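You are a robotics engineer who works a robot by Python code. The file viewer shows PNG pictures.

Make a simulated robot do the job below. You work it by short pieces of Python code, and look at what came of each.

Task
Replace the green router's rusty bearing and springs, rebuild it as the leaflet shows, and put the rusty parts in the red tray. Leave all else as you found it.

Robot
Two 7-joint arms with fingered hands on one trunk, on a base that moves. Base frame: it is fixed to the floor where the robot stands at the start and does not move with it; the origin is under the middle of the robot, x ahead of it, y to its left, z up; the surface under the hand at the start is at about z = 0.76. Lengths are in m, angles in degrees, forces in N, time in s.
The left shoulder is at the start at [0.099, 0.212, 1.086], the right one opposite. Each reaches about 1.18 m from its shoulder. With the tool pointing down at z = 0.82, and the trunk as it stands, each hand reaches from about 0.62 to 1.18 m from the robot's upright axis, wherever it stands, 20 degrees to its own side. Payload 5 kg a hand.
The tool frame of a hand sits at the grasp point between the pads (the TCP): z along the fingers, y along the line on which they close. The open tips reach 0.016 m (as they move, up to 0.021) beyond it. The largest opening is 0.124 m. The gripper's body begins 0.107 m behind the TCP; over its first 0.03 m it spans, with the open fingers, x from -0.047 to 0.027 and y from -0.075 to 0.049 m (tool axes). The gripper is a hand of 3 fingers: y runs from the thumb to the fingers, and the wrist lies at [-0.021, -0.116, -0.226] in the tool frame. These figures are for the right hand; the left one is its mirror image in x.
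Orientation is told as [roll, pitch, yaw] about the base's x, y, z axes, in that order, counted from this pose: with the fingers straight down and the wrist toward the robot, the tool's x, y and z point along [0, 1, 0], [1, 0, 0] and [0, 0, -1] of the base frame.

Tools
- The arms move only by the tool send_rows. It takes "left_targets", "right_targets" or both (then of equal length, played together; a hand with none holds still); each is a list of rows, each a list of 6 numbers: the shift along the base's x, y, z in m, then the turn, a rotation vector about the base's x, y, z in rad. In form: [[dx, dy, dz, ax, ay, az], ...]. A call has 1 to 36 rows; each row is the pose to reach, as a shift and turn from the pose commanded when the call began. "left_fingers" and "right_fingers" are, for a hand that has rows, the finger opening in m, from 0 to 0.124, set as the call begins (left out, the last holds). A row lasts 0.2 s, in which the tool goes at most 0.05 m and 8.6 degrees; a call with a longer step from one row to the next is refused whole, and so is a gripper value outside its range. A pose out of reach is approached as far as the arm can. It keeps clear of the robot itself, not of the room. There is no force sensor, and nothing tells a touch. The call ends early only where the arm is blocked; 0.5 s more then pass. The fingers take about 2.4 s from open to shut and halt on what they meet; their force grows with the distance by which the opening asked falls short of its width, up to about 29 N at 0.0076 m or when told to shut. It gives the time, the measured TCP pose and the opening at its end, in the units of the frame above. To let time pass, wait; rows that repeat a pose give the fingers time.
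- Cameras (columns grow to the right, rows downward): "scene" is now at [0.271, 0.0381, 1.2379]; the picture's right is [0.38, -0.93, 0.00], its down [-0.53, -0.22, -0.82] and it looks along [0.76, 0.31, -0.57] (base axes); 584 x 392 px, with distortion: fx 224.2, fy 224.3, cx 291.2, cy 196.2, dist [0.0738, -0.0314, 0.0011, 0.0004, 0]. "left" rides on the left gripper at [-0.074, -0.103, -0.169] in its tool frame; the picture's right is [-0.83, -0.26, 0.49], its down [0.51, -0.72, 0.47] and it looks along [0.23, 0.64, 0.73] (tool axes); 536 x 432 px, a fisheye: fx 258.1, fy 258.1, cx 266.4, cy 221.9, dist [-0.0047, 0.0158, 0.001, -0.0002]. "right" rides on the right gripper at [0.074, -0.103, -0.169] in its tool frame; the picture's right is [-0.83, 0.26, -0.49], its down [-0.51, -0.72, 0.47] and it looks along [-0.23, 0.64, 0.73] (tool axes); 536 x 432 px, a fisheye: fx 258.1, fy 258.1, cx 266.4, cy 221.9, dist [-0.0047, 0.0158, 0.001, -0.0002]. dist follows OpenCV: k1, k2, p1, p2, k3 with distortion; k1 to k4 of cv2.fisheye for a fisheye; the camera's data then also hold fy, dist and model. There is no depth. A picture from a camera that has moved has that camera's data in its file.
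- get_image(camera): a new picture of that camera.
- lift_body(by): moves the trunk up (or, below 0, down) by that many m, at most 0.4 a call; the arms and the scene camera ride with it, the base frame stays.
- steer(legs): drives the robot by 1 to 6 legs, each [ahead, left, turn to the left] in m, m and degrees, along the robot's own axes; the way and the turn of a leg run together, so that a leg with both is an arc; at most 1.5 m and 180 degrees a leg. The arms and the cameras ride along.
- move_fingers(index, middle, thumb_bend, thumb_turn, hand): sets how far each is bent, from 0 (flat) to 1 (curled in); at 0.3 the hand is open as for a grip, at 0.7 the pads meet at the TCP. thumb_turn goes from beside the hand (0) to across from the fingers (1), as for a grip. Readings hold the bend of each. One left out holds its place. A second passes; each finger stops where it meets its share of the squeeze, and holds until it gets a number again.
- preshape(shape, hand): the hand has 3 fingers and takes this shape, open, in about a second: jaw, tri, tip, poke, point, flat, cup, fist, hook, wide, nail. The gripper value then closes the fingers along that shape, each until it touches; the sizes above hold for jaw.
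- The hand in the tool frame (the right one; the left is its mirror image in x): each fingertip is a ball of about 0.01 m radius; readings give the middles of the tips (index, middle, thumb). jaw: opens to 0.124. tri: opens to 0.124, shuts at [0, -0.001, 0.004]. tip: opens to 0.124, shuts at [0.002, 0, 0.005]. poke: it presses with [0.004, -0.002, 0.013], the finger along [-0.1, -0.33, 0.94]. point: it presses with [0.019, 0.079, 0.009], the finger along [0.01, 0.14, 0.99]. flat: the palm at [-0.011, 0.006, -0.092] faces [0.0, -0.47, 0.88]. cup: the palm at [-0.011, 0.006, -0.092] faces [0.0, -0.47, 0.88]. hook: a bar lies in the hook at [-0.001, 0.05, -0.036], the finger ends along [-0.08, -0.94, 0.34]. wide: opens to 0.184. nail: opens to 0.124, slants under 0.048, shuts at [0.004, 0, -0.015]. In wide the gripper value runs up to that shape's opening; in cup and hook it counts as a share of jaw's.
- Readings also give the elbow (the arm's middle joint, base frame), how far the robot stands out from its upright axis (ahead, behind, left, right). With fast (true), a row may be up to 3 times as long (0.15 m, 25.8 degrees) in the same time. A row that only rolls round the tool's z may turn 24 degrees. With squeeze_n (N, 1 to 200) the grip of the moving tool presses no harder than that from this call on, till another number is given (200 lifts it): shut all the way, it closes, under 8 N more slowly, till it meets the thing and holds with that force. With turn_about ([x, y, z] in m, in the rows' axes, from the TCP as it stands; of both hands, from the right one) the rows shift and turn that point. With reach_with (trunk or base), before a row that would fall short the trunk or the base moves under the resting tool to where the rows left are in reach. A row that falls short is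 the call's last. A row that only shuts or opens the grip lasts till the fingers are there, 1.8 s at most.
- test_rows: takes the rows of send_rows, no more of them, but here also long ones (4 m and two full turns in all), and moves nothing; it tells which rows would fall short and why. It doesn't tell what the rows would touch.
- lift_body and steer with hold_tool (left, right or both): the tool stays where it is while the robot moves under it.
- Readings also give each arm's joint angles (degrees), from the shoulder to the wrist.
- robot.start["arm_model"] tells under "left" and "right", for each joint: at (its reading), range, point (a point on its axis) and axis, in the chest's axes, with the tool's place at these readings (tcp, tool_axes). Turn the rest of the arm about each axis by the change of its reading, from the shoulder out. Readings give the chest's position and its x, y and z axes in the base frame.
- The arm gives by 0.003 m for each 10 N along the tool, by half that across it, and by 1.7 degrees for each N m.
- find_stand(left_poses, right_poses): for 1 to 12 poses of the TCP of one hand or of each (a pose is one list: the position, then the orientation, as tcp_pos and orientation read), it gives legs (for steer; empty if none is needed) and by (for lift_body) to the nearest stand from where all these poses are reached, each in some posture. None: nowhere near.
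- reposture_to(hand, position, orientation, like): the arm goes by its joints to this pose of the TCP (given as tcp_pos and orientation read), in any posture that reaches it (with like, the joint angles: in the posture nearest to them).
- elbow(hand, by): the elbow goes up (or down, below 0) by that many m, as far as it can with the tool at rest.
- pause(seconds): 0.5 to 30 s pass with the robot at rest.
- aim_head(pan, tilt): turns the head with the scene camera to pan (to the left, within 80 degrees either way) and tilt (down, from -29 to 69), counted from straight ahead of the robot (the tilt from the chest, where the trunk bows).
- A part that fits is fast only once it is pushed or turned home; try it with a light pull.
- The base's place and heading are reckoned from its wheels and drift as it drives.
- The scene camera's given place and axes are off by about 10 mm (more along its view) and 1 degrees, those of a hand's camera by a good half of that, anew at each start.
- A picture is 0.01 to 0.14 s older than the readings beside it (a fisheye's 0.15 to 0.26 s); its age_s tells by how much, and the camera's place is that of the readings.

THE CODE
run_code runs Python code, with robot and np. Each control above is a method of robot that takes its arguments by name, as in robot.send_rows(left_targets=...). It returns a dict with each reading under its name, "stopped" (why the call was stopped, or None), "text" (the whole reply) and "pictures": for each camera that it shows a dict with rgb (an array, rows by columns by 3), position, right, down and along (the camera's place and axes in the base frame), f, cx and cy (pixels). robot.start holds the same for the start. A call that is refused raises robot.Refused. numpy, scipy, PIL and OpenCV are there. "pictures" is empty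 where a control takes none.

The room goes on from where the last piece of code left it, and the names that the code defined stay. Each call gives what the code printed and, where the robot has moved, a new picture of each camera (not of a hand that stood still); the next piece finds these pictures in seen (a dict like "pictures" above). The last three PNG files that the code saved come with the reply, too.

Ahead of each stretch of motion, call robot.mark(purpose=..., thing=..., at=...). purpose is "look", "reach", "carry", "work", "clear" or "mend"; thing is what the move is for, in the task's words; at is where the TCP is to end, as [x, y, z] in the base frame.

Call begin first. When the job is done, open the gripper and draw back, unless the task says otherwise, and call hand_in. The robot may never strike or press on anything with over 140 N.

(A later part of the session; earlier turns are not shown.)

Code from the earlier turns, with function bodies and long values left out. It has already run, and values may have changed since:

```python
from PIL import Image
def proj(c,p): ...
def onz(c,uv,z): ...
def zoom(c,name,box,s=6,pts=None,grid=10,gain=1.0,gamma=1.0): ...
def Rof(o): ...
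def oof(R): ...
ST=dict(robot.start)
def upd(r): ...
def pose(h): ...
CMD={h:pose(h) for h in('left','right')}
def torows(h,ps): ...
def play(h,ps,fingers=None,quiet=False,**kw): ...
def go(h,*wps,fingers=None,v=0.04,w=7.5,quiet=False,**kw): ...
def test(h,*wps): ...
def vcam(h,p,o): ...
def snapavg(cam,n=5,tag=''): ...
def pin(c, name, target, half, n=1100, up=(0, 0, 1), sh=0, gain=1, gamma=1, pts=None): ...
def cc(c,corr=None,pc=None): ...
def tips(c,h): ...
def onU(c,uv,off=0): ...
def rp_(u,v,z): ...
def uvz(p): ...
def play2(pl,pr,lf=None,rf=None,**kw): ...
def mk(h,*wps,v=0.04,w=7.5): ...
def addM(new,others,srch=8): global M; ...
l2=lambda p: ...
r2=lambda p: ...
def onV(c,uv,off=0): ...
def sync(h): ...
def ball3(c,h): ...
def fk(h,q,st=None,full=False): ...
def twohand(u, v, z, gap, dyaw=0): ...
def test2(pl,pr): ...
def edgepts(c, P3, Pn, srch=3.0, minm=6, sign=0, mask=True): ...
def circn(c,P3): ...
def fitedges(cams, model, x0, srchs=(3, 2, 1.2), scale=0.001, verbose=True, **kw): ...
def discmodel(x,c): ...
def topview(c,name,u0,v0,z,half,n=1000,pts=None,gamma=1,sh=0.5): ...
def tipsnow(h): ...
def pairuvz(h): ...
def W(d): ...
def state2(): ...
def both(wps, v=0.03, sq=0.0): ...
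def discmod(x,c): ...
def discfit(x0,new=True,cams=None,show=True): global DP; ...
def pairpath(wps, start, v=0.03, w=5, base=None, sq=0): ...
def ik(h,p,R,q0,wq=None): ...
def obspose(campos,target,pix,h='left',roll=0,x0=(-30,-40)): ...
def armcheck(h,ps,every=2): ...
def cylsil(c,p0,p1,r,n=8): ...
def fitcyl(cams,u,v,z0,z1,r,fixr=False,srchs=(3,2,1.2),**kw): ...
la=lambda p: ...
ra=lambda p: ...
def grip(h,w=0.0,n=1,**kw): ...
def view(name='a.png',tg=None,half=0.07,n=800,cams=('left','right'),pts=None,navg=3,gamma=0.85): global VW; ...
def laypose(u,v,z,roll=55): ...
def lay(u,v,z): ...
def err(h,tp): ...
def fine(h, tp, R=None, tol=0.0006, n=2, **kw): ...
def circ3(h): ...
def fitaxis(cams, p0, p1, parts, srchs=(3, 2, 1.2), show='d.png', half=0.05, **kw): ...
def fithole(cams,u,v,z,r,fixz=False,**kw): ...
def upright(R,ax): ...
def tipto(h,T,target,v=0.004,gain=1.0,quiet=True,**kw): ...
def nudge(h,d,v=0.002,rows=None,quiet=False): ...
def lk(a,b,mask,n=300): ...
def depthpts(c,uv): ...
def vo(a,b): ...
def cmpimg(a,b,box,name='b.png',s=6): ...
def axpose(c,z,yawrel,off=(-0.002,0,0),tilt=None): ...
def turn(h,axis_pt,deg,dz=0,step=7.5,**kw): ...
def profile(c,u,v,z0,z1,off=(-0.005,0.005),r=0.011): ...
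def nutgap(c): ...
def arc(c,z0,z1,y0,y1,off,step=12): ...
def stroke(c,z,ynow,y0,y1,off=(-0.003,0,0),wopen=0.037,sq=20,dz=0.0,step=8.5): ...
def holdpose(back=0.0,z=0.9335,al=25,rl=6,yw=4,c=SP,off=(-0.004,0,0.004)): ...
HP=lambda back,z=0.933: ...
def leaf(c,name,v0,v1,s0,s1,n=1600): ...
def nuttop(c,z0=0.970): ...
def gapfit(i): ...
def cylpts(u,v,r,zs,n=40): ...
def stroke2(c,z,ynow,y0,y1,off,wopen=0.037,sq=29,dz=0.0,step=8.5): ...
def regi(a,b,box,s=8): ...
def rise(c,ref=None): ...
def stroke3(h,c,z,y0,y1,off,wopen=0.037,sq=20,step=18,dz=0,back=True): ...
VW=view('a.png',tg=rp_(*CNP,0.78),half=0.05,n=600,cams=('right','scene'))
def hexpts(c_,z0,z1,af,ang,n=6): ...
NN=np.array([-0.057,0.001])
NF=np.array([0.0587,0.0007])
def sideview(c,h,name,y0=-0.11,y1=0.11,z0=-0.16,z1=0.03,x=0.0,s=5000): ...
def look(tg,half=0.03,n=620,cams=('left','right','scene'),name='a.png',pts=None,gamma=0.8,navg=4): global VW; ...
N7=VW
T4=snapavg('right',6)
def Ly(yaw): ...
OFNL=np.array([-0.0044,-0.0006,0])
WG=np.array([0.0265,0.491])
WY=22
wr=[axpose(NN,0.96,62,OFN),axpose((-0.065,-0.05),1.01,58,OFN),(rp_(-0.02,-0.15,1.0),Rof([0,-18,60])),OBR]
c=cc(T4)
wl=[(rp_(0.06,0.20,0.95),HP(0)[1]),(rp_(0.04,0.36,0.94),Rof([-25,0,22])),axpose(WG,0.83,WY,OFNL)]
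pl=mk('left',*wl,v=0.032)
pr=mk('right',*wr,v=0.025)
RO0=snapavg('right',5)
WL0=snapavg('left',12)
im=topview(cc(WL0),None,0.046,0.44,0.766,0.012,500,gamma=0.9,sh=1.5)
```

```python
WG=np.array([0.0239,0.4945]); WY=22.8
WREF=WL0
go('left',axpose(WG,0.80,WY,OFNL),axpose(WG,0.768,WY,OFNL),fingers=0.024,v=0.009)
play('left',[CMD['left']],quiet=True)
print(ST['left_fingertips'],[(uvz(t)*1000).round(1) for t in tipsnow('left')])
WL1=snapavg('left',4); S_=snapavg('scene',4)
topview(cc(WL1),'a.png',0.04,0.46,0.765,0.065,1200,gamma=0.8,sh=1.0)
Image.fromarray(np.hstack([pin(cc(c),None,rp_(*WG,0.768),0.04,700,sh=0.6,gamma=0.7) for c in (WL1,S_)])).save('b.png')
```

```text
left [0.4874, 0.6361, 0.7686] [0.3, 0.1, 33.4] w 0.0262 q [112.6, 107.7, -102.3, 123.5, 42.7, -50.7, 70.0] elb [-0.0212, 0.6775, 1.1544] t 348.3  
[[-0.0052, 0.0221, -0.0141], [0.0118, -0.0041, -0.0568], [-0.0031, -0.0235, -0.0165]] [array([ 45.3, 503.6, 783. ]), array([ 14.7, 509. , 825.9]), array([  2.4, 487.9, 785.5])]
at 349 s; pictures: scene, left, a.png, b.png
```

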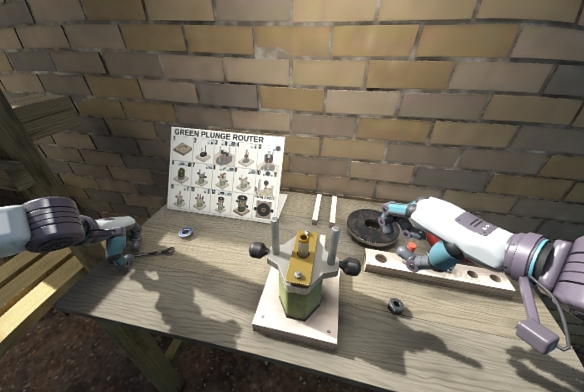

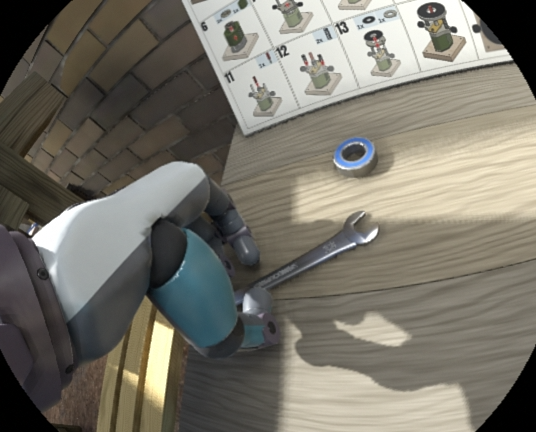

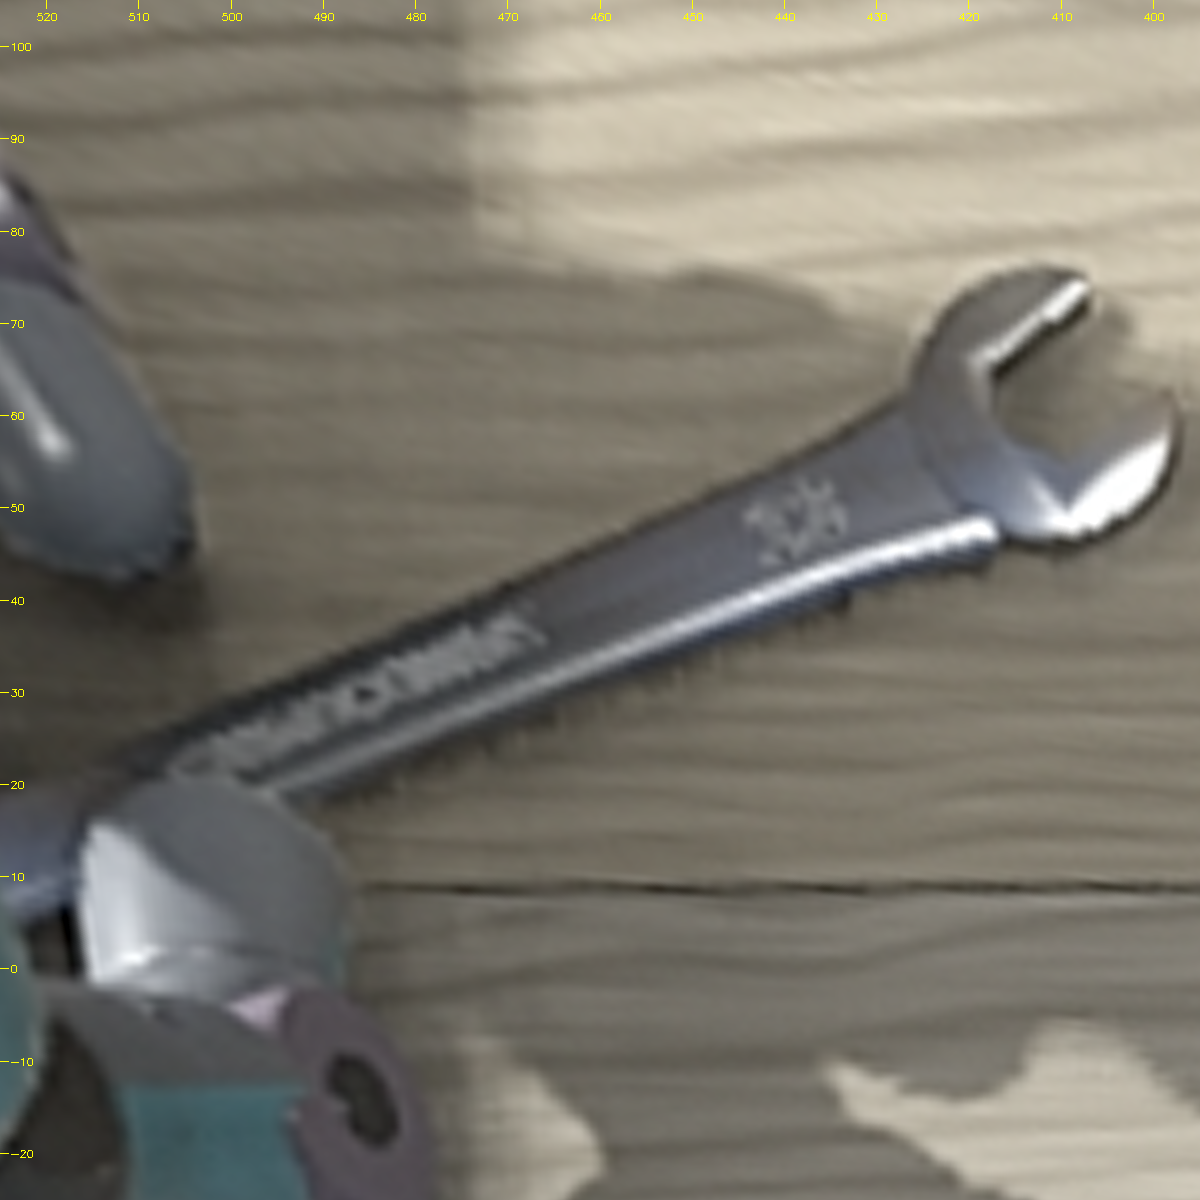

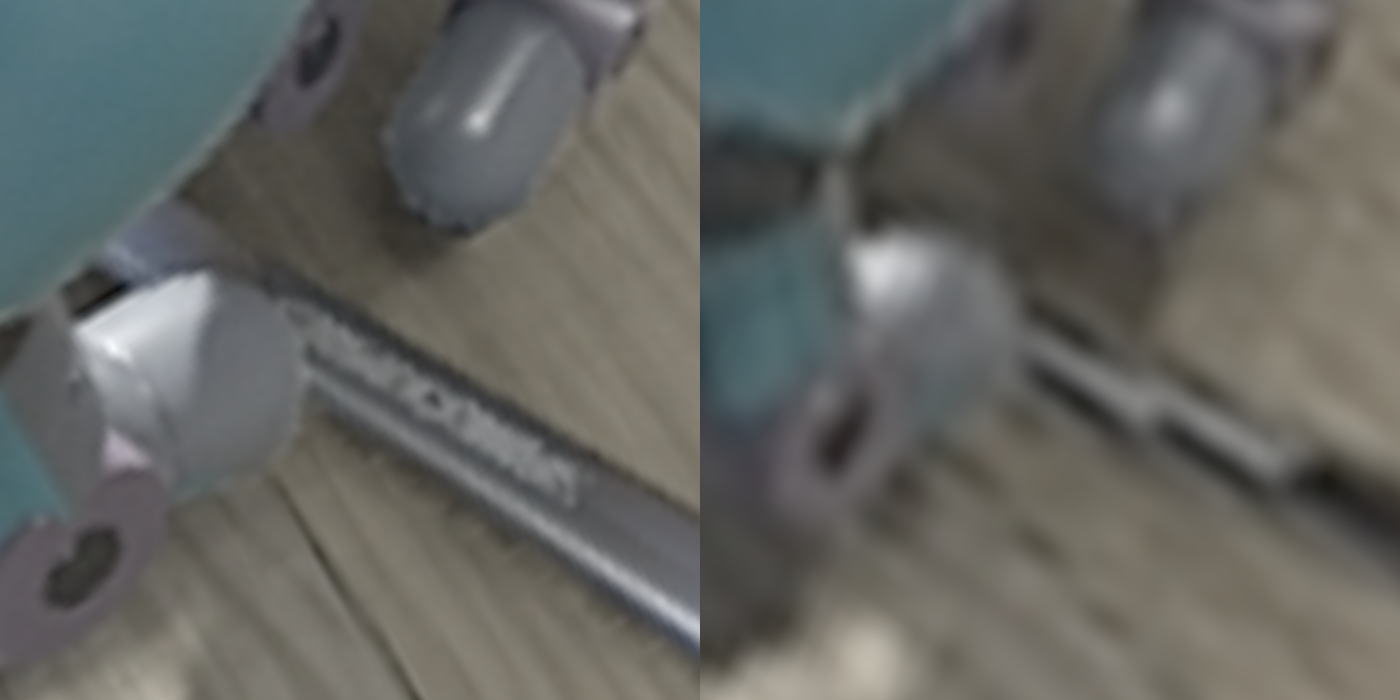

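```python
go('left',axpose(WG,0.7568,WY,OFNL),v=0.005)
WPOSE=CMD['left']; WL2=snapavg('left',3)
play('left',[CMD['left']]*5,fingers=0.0,squeeze_n=15); print(ST['left_fingertips'])
WL3=snapavg('left',3)
robot.mark(purpose='carry',thing='spanner',at=[float(x) for x in rp_(-0.08,0.09,0.93)])
go('left',axpose(WG,0.785,WY,OFNL),v=0.007); print(ST['left_fingertips'])
WL4=snapavg('left',4); S_=snapavg('scene',4); RO1=snapavg('right',4)
Image.fromarray(np.hstack([pin(cc(WL2),None,rp_(0.04,0.455,0.765),0.07,640,sh=0.6,gamma=0.7),pin(cc(WL3),None,rp_(0.04,0.455,0.765),0.07,640,sh=0.6,gamma=0.7),pin(cc(WL4),None,rp_(0.04,0.455,0.793),0.07,640,sh=0.6,gamma=0.7)])).save('a.png')
Image.fromarray(np.hstack([pin(cc(c),None,rp_(0.03,0.48,0.79),0.1,800,sh=0.6,gamma=0.7) for c in (S_,RO1)])).save('b.png')
```

```text
left [0.4883, 0.6376, 0.756] [0.3, 0.2, 33.4] w 0.0249 q [112.0, 107.1, -103.4, 123.0, 41.0, -49.7, 71.5] elb [-0.0151, 0.6822, 1.1555] t 349.6  
left [0.4877, 0.6358, 0.7558] [0.3, 0.1, 33.4] w 0.0048 q [112.0, 107.1, -103.4, 123.0, 41.0, -49.6, 71.5] elb [-0.0151, 0.6822, 1.1555] t 351.8  
[[-0.0062, 0.011, -0.0132], [0.012, -0.004, -0.0641], [-0.0037, -0.0167, -0.0161]]
left [0.4875, 0.6361, 0.7852] [0.3, 0.1, 33.5] w 0.0031 q [114.4, 108.4, -102.0, 124.1, 44.6, -52.2, 67.9] elb [-0.0287, 0.6759, 1.1574] t 353.5  
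[[-0.0067, 0.0111, -0.0129], [0.0118, -0.0034, -0.0692], [-0.0037, -0.0167, -0.0161]]
at 353 s; pictures: scene, left, a.png, b.png
```

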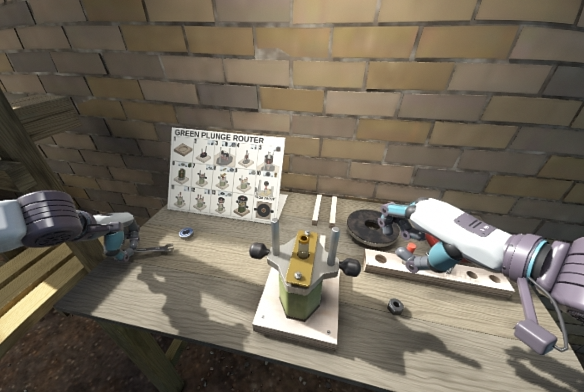

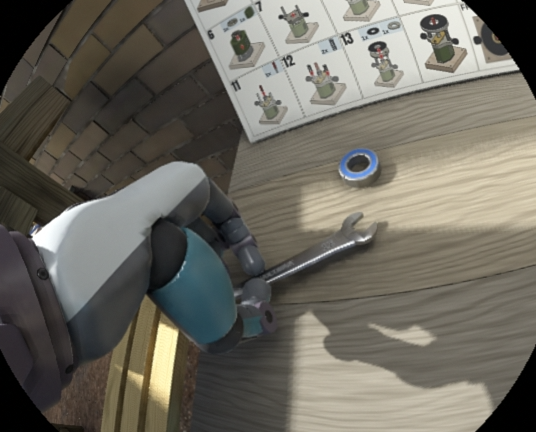

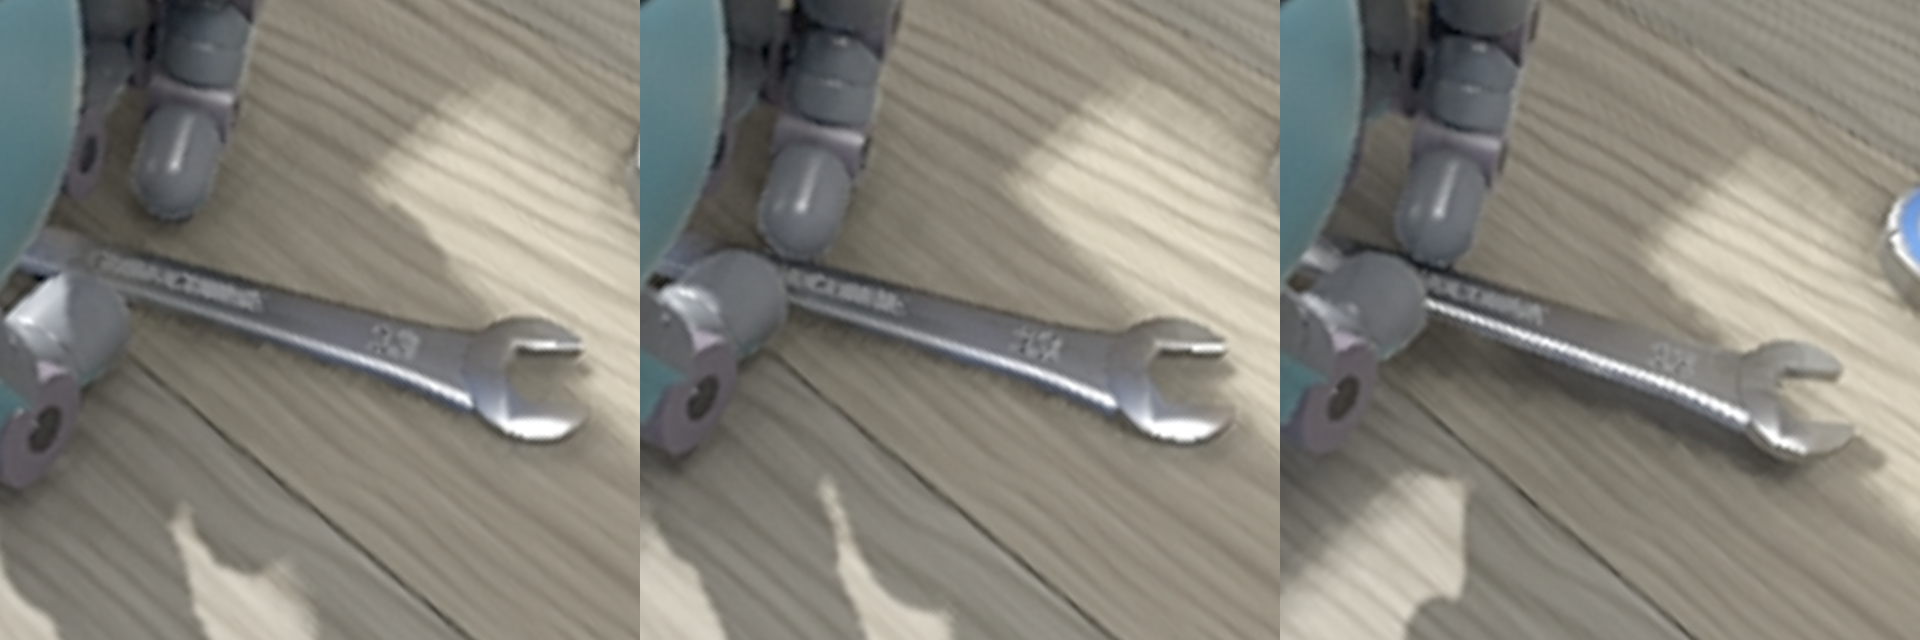

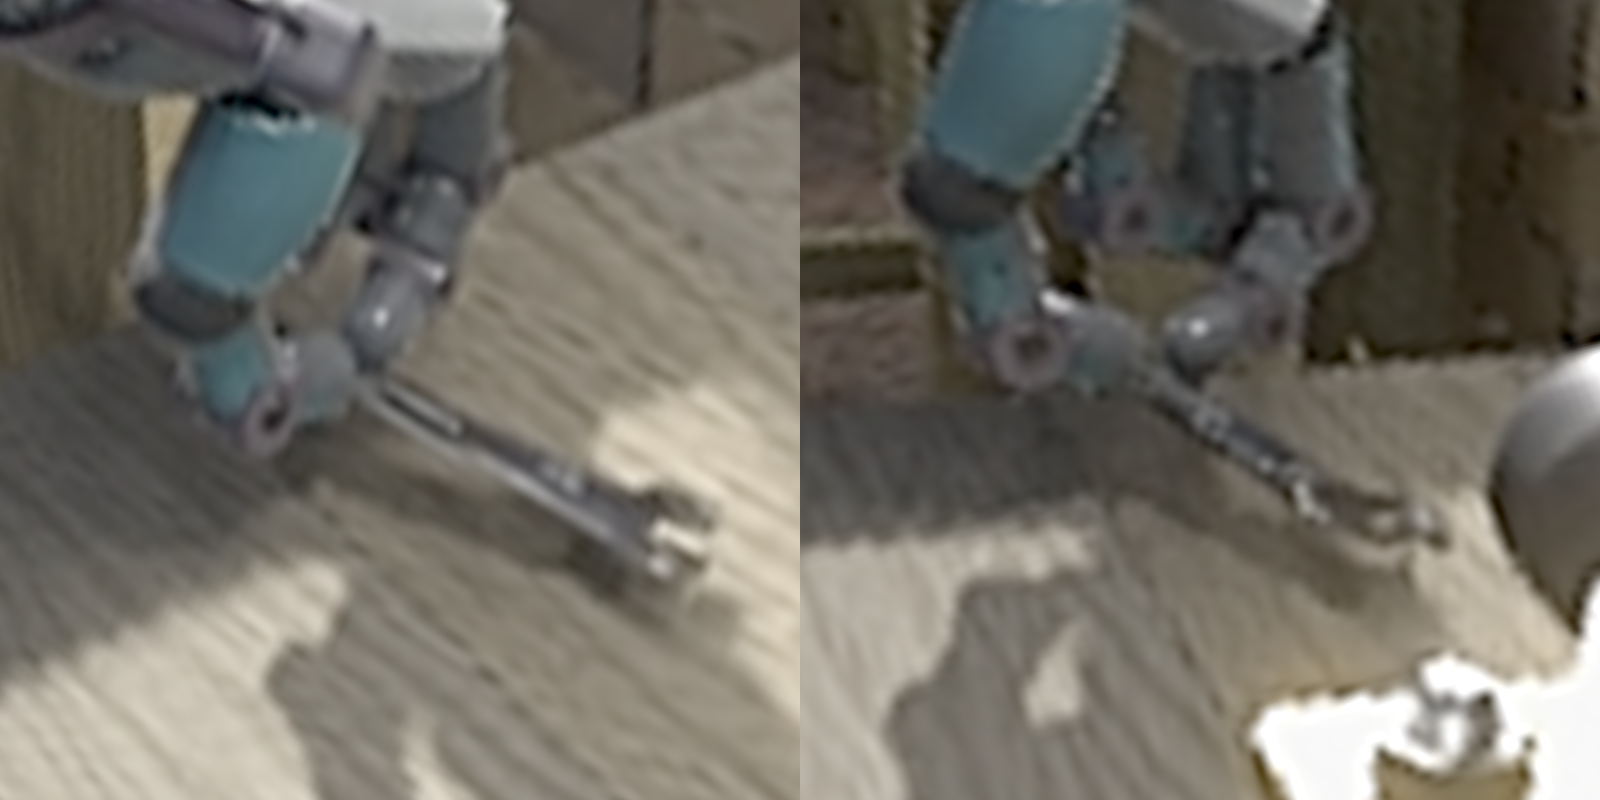

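```python
upd(robot.pause(seconds=2)); WL5=snapavg('left',4); print(ST['clock'],ST['left_fingertips'],ST['left_gripper_width'])
cmpimg(WL4,WL5,(225,200,390,320),'a.png',8)
S_=snapavg('scene',6); RO1=snapavg('right',6)
Image.fromarray(np.hstack([pin(cc(c),None,rp_(0.035,0.47,0.785),0.07,800,sh=0.8,gamma=0.7) for c in (S_,RO1)])).save('b.png')
```

```text
355.5 [[-0.0067, 0.0111, -0.0129], [0.0118, -0.0025, -0.0702], [-0.0032, -0.0152, -0.0156]] 0.0025
at 355 s; pictures: scene, a.png, b.png
```

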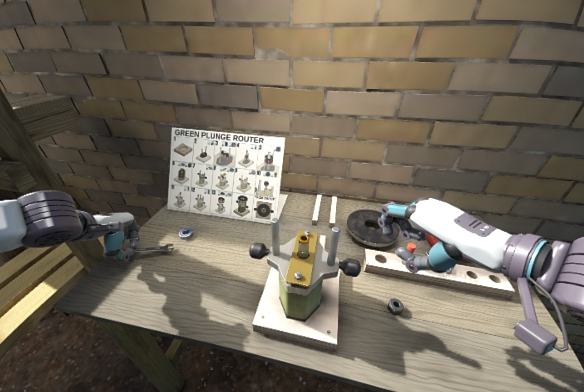

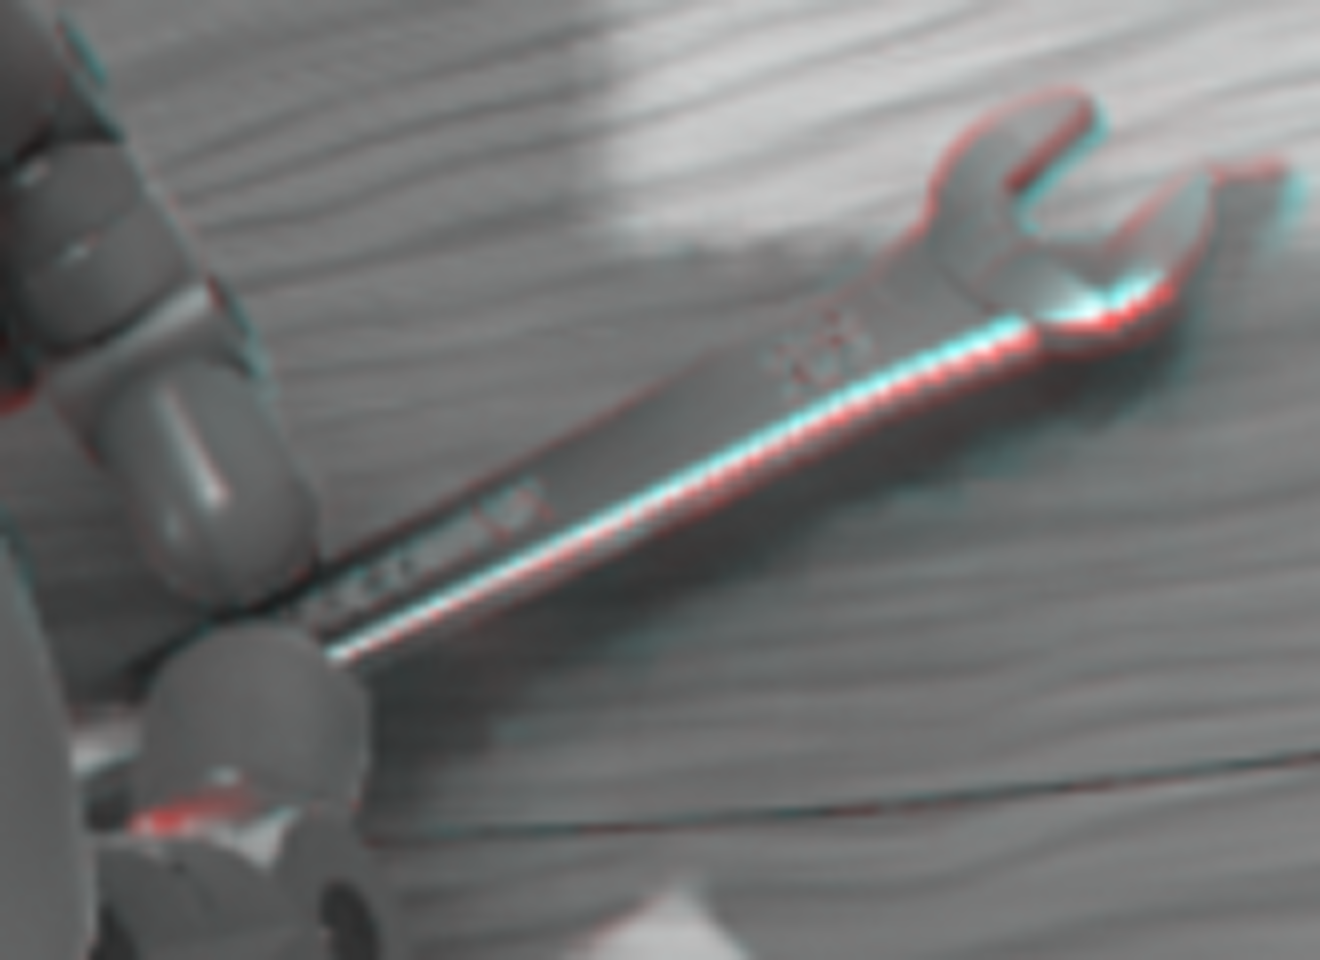

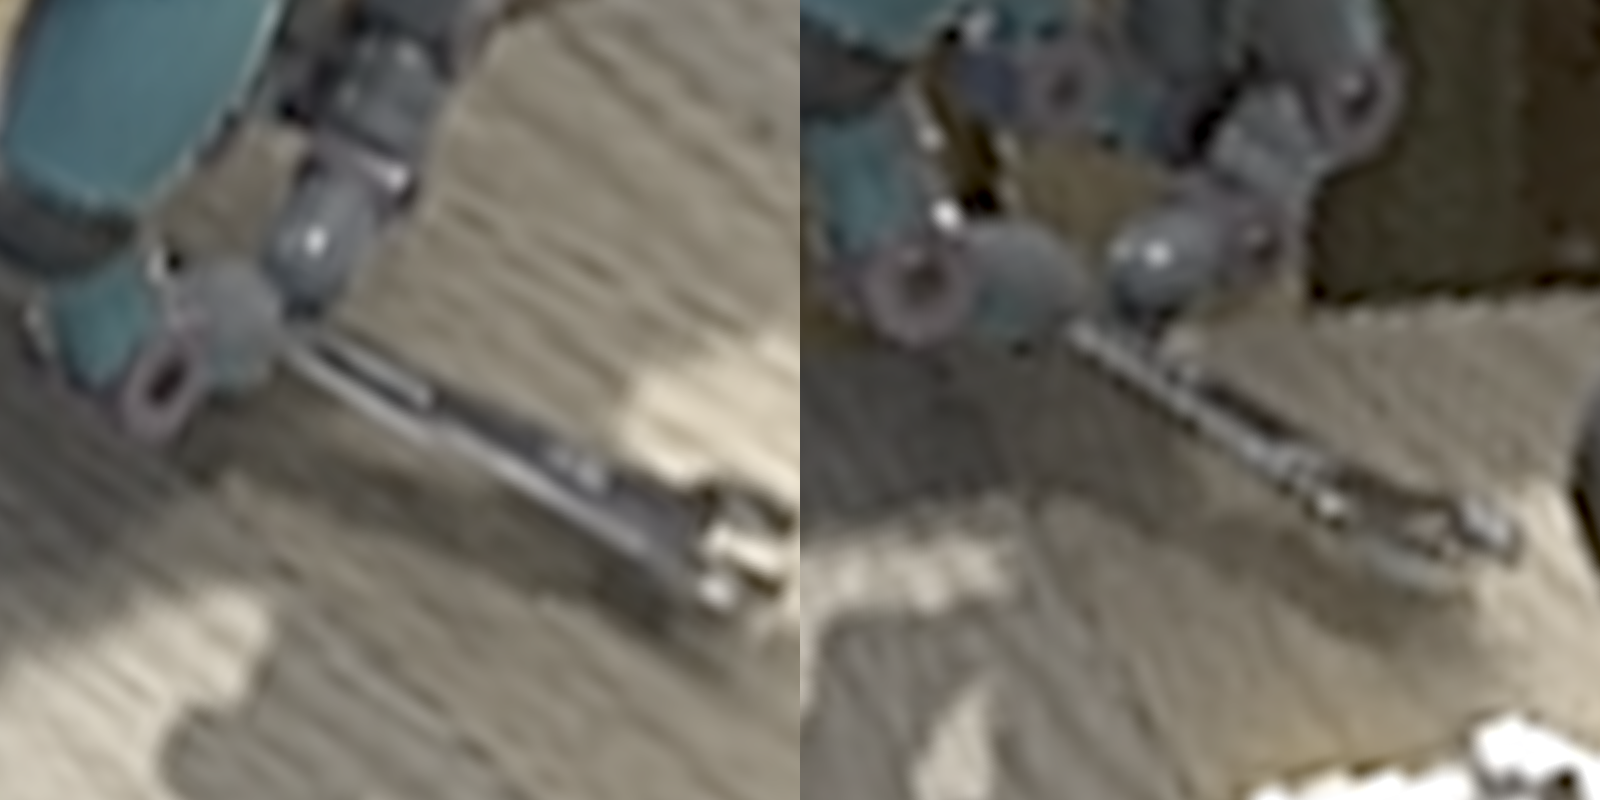

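```python
JT=np.array([-0.096,0.0028,0.0])
def wpose(c,z,yaw,back=0.0,jaw=-76.8,JT_=None,tilt=None):
    d=np.radians(yaw+jaw); cc_=np.array(c)-back*np.array([np.cos(d),np.sin(d)])
    return axpose(cc_,z,yaw,JT if JT_ is None else JT_,tilt)
hov=wpose(NN,0.958,16.8,0.024)
wl=[axpose((0.015,0.47),0.86,22,OFNL),axpose((-0.05,0.30),0.95,19,OFNL),hov]
pl=mk('left',*wl,v=0.022); test('left',*pl); armcheck('left',pl,6)
play('left',pl); print(ST['left_fingertips'])
def wlook(c_,half=0.045,zt=0.93):
    global VW
    VW={k:snapavg(k,5) for k in ('left','right','scene')}
    Image.fromarray(np.hstack([pin(cc(c),None,rp_(c_[0]-0.006,c_[1]+0.012,zt),half,660,sh=0.8,gamma=0.9) for c in VW.values()])).save('a.png'); return VW
H0=wlook(NN)
```

```text
left hand would fall short: row 11, 12, 13, 14, 15, 16, 17, 18, 19, 20, 21, 22, 23 (row 11: joint 4 at its end (1 is at the shoulder); short by 0.013 m and 0.0 degrees; the last pose is in reach with the trunk moved by -0.3 m; with reach_with the robot looks for a place from which the rows are in reach)
left fingertips at the last pose, as now bent (base frame): [[0.451, 0.234, 0.971], [0.43, 0.243, 1.028], [0.426, 0.225, 0.974]]
[ 115.  109. -101.  125.   46.  -53.   67.] 0.0 elb [-0.48  0.64  1.15] wr [-0.09  0.47  1.02] tcp [0.02 0.5  0.8 ]
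[118. 111. -91. 137.  54. -67.  67.] 0.0 elb [-0.5   0.63  1.16] wr [-0.12  0.4   1.11] tcp [-0.01  0.42  0.89]
[ 70. 112. -39. 144.  66. -66.  80.] 30.8 elb [-0.43  0.61  1.29] wr [-0.13  0.31  1.18] tcp [-0.05  0.31  0.95]
[-37. 101.  80. 144.  72. -96.  90.] 78.6 elb [-0.25  0.59  1.18] wr [-0.1   0.17  1.21] tcp [-0.08  0.18  0.95]
[ -39.  117.   83.  144.   77. -102.  106.] 86.8 elb [-0.13  0.51  1.22] wr [-0.11  0.07  1.21] tcp [-0.1   0.11  0.96]
left [0.4635, 0.4907, 0.9212] [-0.1, 0.1, 30.5] w 0.0029 q [117.8, 108.6, -84.2, 143.9, 56.8, -74.8, 71.1] elb [-0.0293, 0.6755, 1.1543] t 357.9  
[[-0.0075, 0.0107, -0.0137], [0.0125, -0.003, -0.0713], [-0.0032, -0.0152, -0.0156]]
at 358 s; pictures: scene, left, a.png
```

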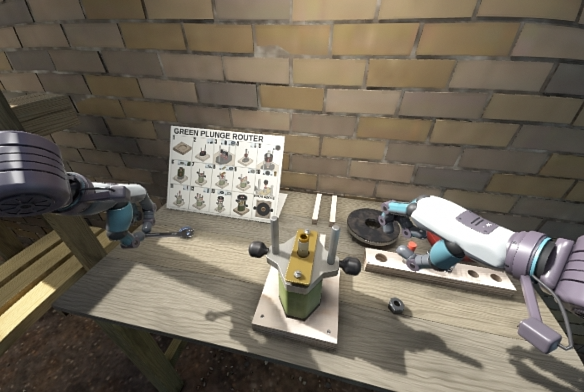

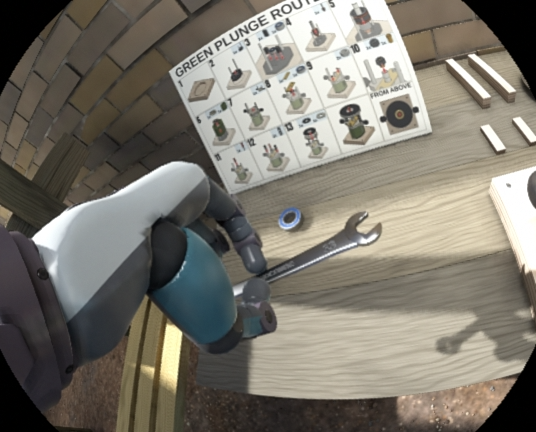

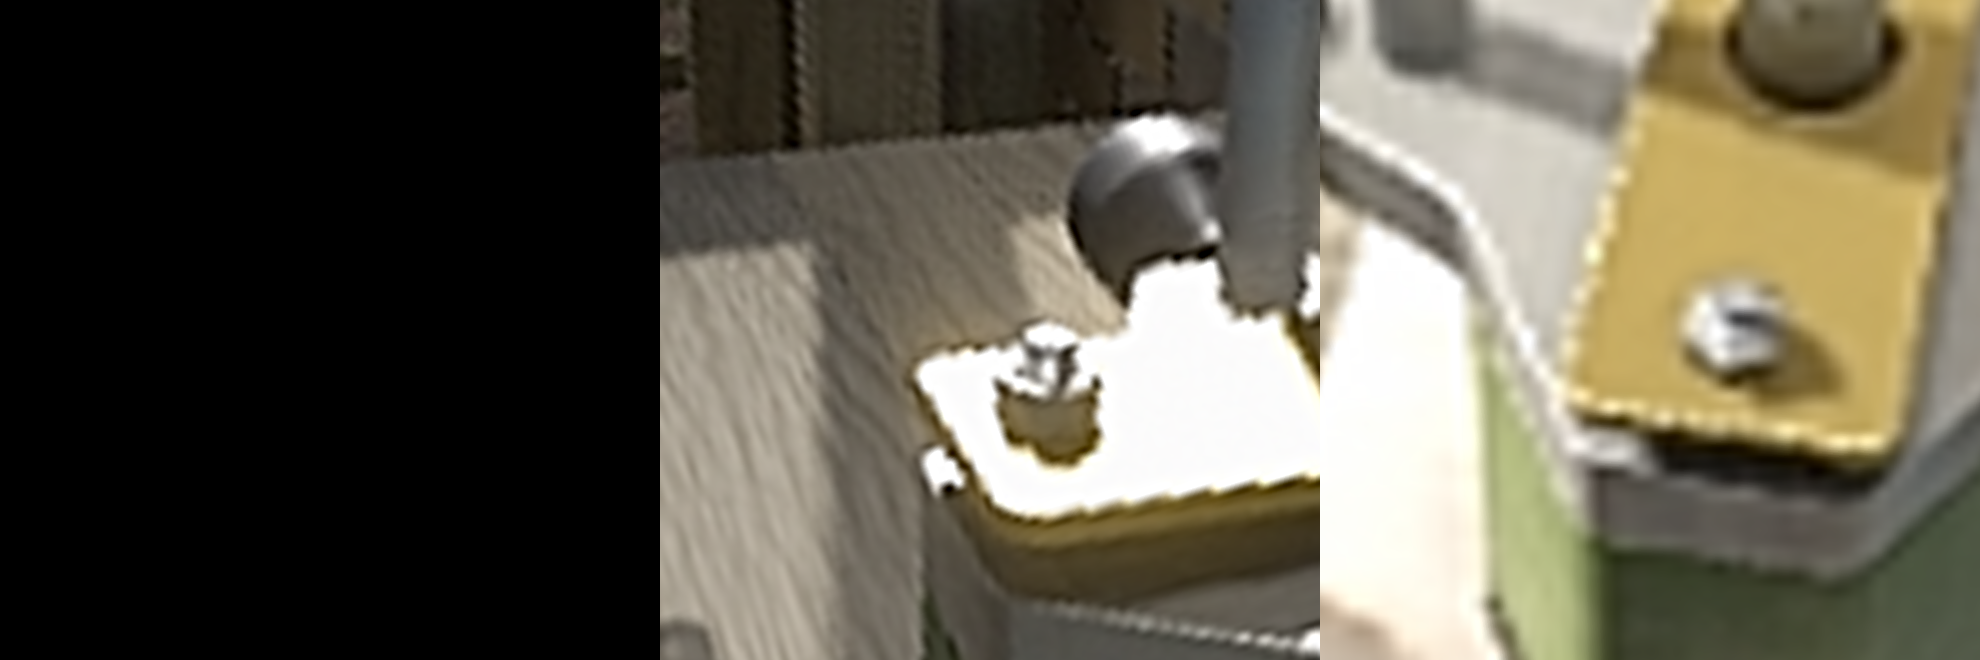

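```python
r=robot.test_rows(left_targets=[[0,0,0,0,0,0]]); print(r['text']); print(tipsnow('left').round(4))
print(pose('left')[0],[ (i+1,pl[i][0].round(4),np.round(oof(pl[i][1]),1)) for i in (9,10)])
_play=play
def play(h,ps,fingers=None,quiet=False,check=True,**kw):
    if check:
        t=robot.test_rows(**{h+'_targets':torows(h,ps[:36])})['text']
        if 'every row' not in t: raise RuntimeError(t)
    r=_play(h,ps,fingers,quiet,**kw)
    if np.linalg.norm(pose(h)[0]-CMD[h][0])>0.016: print('FAR FROM AIM',r['text'][:400])
    return r
```

```text
every row is in reach
left fingertips at the last pose, as now bent (base frame): [[0.475, 0.489, 0.934], [0.453, 0.5, 0.991], [0.45, 0.48, 0.936]]
[[0.4765 0.4897 0.9349]
 [0.4546 0.5001 0.9925]
 [0.452  0.4803 0.9368]]
[0.4635 0.4907 0.9212] [(10, array([0.4627, 0.4951, 0.9174]), array([ 0. ,  0. , 30.7])), (11, array([0.4593, 0.4758, 0.9271]), array([ 0. ,  0. , 30.4]))]
at 358 s; pictures: scene
```

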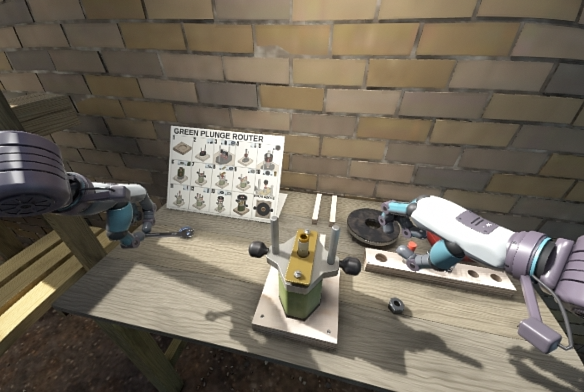

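```python
import re
def aimof(h,R,n=12):
    out=[]; rng=np.random.default_rng(1); tl=np.array(ST[h+'_fingertips'])
    for k in range(n):
        d=rng.uniform(0,0.001,3)+[0.002,0,0]; t=robot.test_rows(**{h+'_targets':[[*map(float,d),0,0,0]]})['text']
        T=np.array(eval(re.search(r'base frame\): (\[\[.*?\]\])',t).group(1))); out.append(T-d)
    T=np.mean(out,0); return (T-tl@R.T)
Rl=Rof([0,0,30.5]); e=aimof('left',Rl); print(e.round(4))
CMD['left']=(e.mean(0),Rl)
hov=wpose(NF,0.958,-103.2,0.02)
wl=[axpose((0.04,0.31),0.96,5,OFNL),axpose((0.135,0.16),0.97,-40,OFNL),axpose((0.175,0.04),0.965,-82,OFNL),hov]
pl=mk('left',*wl,v=0.025,w=6.5); test('left',*pl); armcheck('left',pl,4)
for p,R in pl[::3]: print(uvz(p).round(3),'head',uvz(p+R@JT).round(3),'ring',uvz(p+R@[0.075,0,0]).round(3))
test('left',*[wpose(NF,0.917,y) for y in range(-103,-15,10)])
```

```text
[[0.4624 0.4904 0.92  ]
 [0.4623 0.4904 0.9194]
 [0.4619 0.491  0.9201]]
every row is in reach
left fingertips at the last pose, as now bent (base frame): [[0.721, 0.144, 0.972], [0.742, 0.157, 1.029], [0.728, 0.169, 0.974]]
[118. 107. -84. 143.  58. -74.  69.] 0.0 elb [-0.47  0.64  1.15] wr [-0.14  0.34  1.15] tcp [-0.02  0.35  0.93]
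[120.  97. -80. 135.  66. -71.  53.] 0.0 elb [-0.38  0.63  1.15] wr [-0.07  0.32  1.19] tcp [0.05 0.3  0.96]
[121.  86. -80. 127.  76. -64.  31.] 0.0 elb [-0.29  0.61  1.14] wr [0.01 0.28 1.19] tcp [0.1  0.22 0.97]
[120.  74. -79. 117.  90. -60.   5.] 0.0 elb [-0.2   0.57  1.14] wr [0.09 0.24 1.19] tcp [0.15 0.14 0.97]
[118.  62. -77. 106. 104. -64. -23.] 0.0 elb [-0.12  0.51  1.13] wr [0.16 0.18 1.19] tcp [0.17 0.06 0.97]
[117.  51. -76.  97. 113. -73. -46.] 0.0 elb [-0.06  0.44  1.11] wr [0.22 0.1  1.18] tcp [ 0.17 -0.01  0.96]
[117.  50. -76.  96. 114. -75. -49.] 0.0 elb [-0.05  0.43  1.11] wr [0.22 0.09 1.18] tcp [ 0.17 -0.02  0.96]
[-0.019  0.355  0.926] head [0.013 0.264 0.926] ring [-0.042  0.426  0.926]
[0.036 0.317 0.958] head [0.049 0.222 0.958] ring [0.029 0.392 0.958]
[0.078 0.257 0.964] head [0.06  0.162 0.964] ring [0.093 0.33  0.964]
[0.118 0.195 0.968] head [0.071 0.111 0.968] ring [0.156 0.259 0.968]
[0.147 0.136 0.969] head [0.076 0.071 0.969] ring [0.204 0.184 0.969]
[0.166 0.079 0.967] head [0.078 0.042 0.967] ring [0.236 0.107 0.967]
[0.178 0.024 0.963] head [0.082 0.018 0.963] ring [0.253 0.027 0.963]
[ 0.173 -0.018  0.958] head [0.079 0.001 0.958] ring [ 0.246 -0.036  0.958]
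every row is in reach
left fingertips at the last pose, as now bent (base frame): [[0.641, 0.236, 0.931], [0.632, 0.259, 0.988], [0.617, 0.247, 0.933]]
at 358 s; pictures: scene
```

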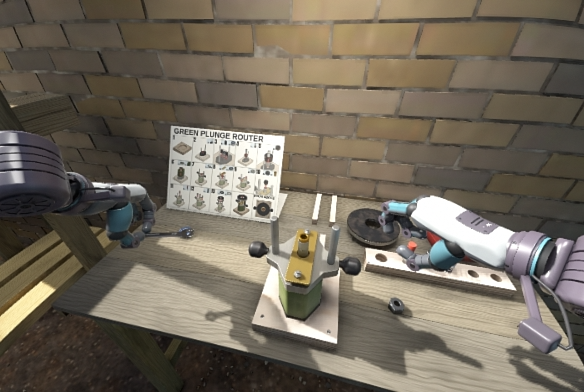

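```python
OBR2=(rp_(0.03,-0.175,0.965),Rof([0,-33.8,30]))
cv=vcam('right',*OBR2); print(proj(cv,np.array([rp_(*NN,0.925),rp_(*NF,0.925)])),uvz(cv['position']))
pr=mk('right',OBR2,w=2.5)
robot.mark(purpose='carry',thing='spanner',at=[float(x) for x in hov[0]])
if test2(pl,pr): play2(pl,pr)
def wlook(c_,half=0.04,zt=0.93,d=(0.012,0)):
    global VW
    VW={k:snapavg(k,5) for k in ('left','right','scene')}
    Image.fromarray(np.hstack([pin(cc(c),None,rp_(c_[0]+d[0],c_[1]+d[1],zt),half,660,sh=0.8,gamma=0.9) for c in VW.values()])).save('a.png'); return VW
H0=wlook(NF,0.05,0.94,(0.025,0)); print(ST['left_fingertips'])
```

```text
[[ 42.0437 198.9807]
 [132.3824 190.3598]] [-0.1647 -0.1648  1.0464]
22 every row is in reach
left fingertips at the last pose, as now bent (base frame): [[0.721, 0.144, 0.972], [0.742, 0.157, 1.029], [0.728, 0.169, 0.974]]
right fingertips at the last pose, as now bent (base frame): [[0.626, -0.016, 0.99], [0.595, -0.053, 1.011], [0.594, -0.037, 0.966]]
left [0.7306, 0.1538, 0.958] [0.0, 0.2, -92.5] w 0.0027 q [116.7, 49.3, -75.5, 95.5, 113.5, -74.7, -48.5] elb [0.4271, 0.5545, 1.1094] t 362.7  
right [0.6191, -0.0244, 0.9661] [-0.2, -33.9, 30.5] w 0.0261 q [101.9, 56.2, -76.1, 143.5, 16.4, -60.0, 69.4] elb [0.3653, -0.5913, 1.0394] t 362.7  
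[[-0.0075, 0.0107, -0.0137], [0.0125, -0.003, -0.0713], [-0.0031, -0.0161, -0.0156]]
at 363 s; pictures: scene, right, left, a.png
```

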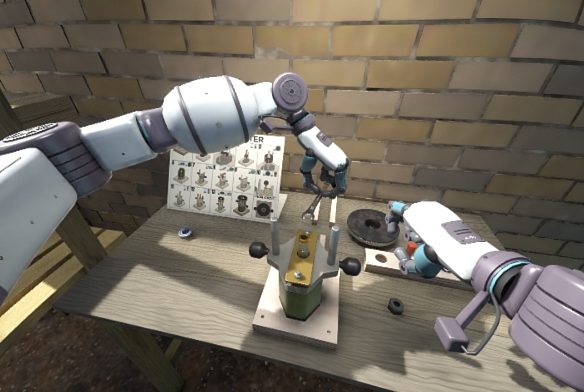

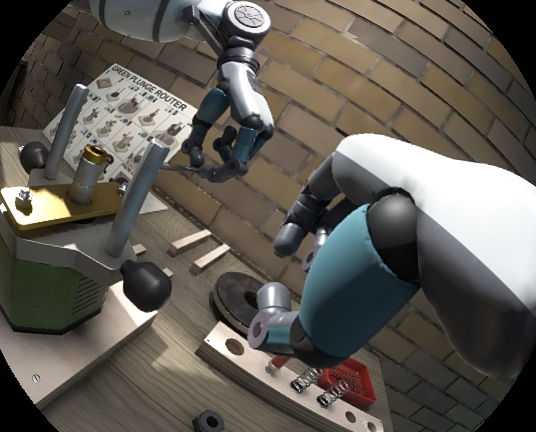

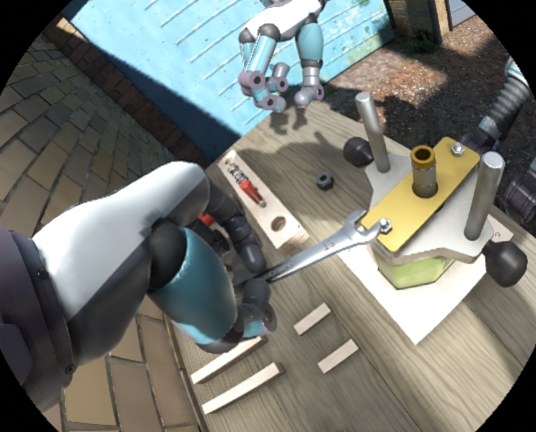

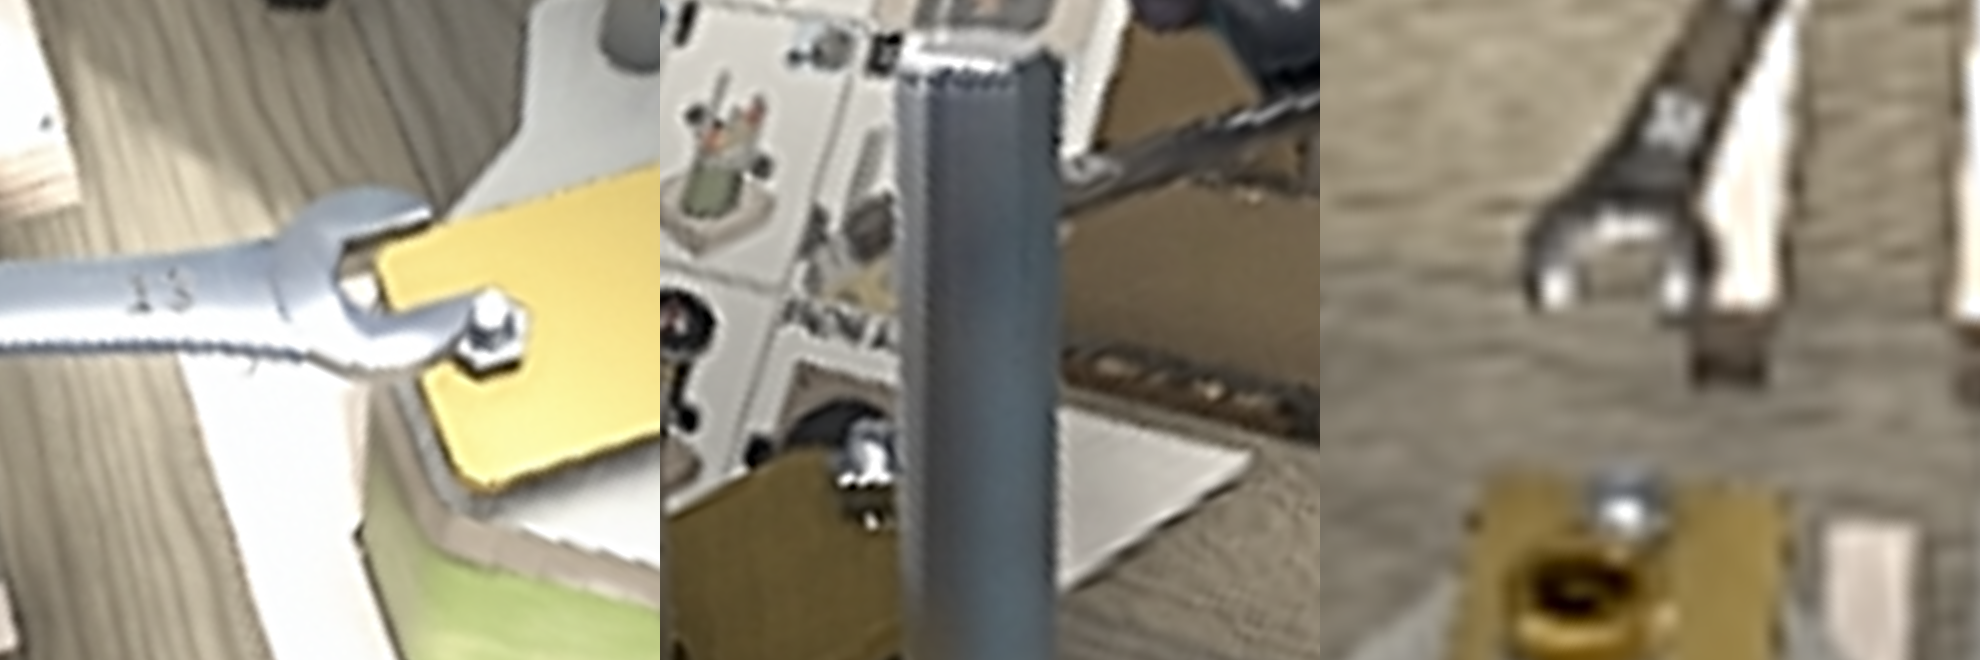

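```python
Image.fromarray(np.hstack([topview(cc(WL2),None,0.055,0.425,0.766,0.028,900,gamma=0.9,sh=1.0),topview(cc(H0['left']),None,0.092,-0.002,0.955,0.028,900,gamma=1.3,sh=1.0)])).save('a.png')
zoom(H0['scene'],'b.png',(295,185,335,240),s=18,grid=5)
zoom(H0['right'],'c.png',(105,145,235,205),s=12,grid=10,gamma=0.8)
```

```text
at 363 s; pictures: a.png, b.png, c.png
```

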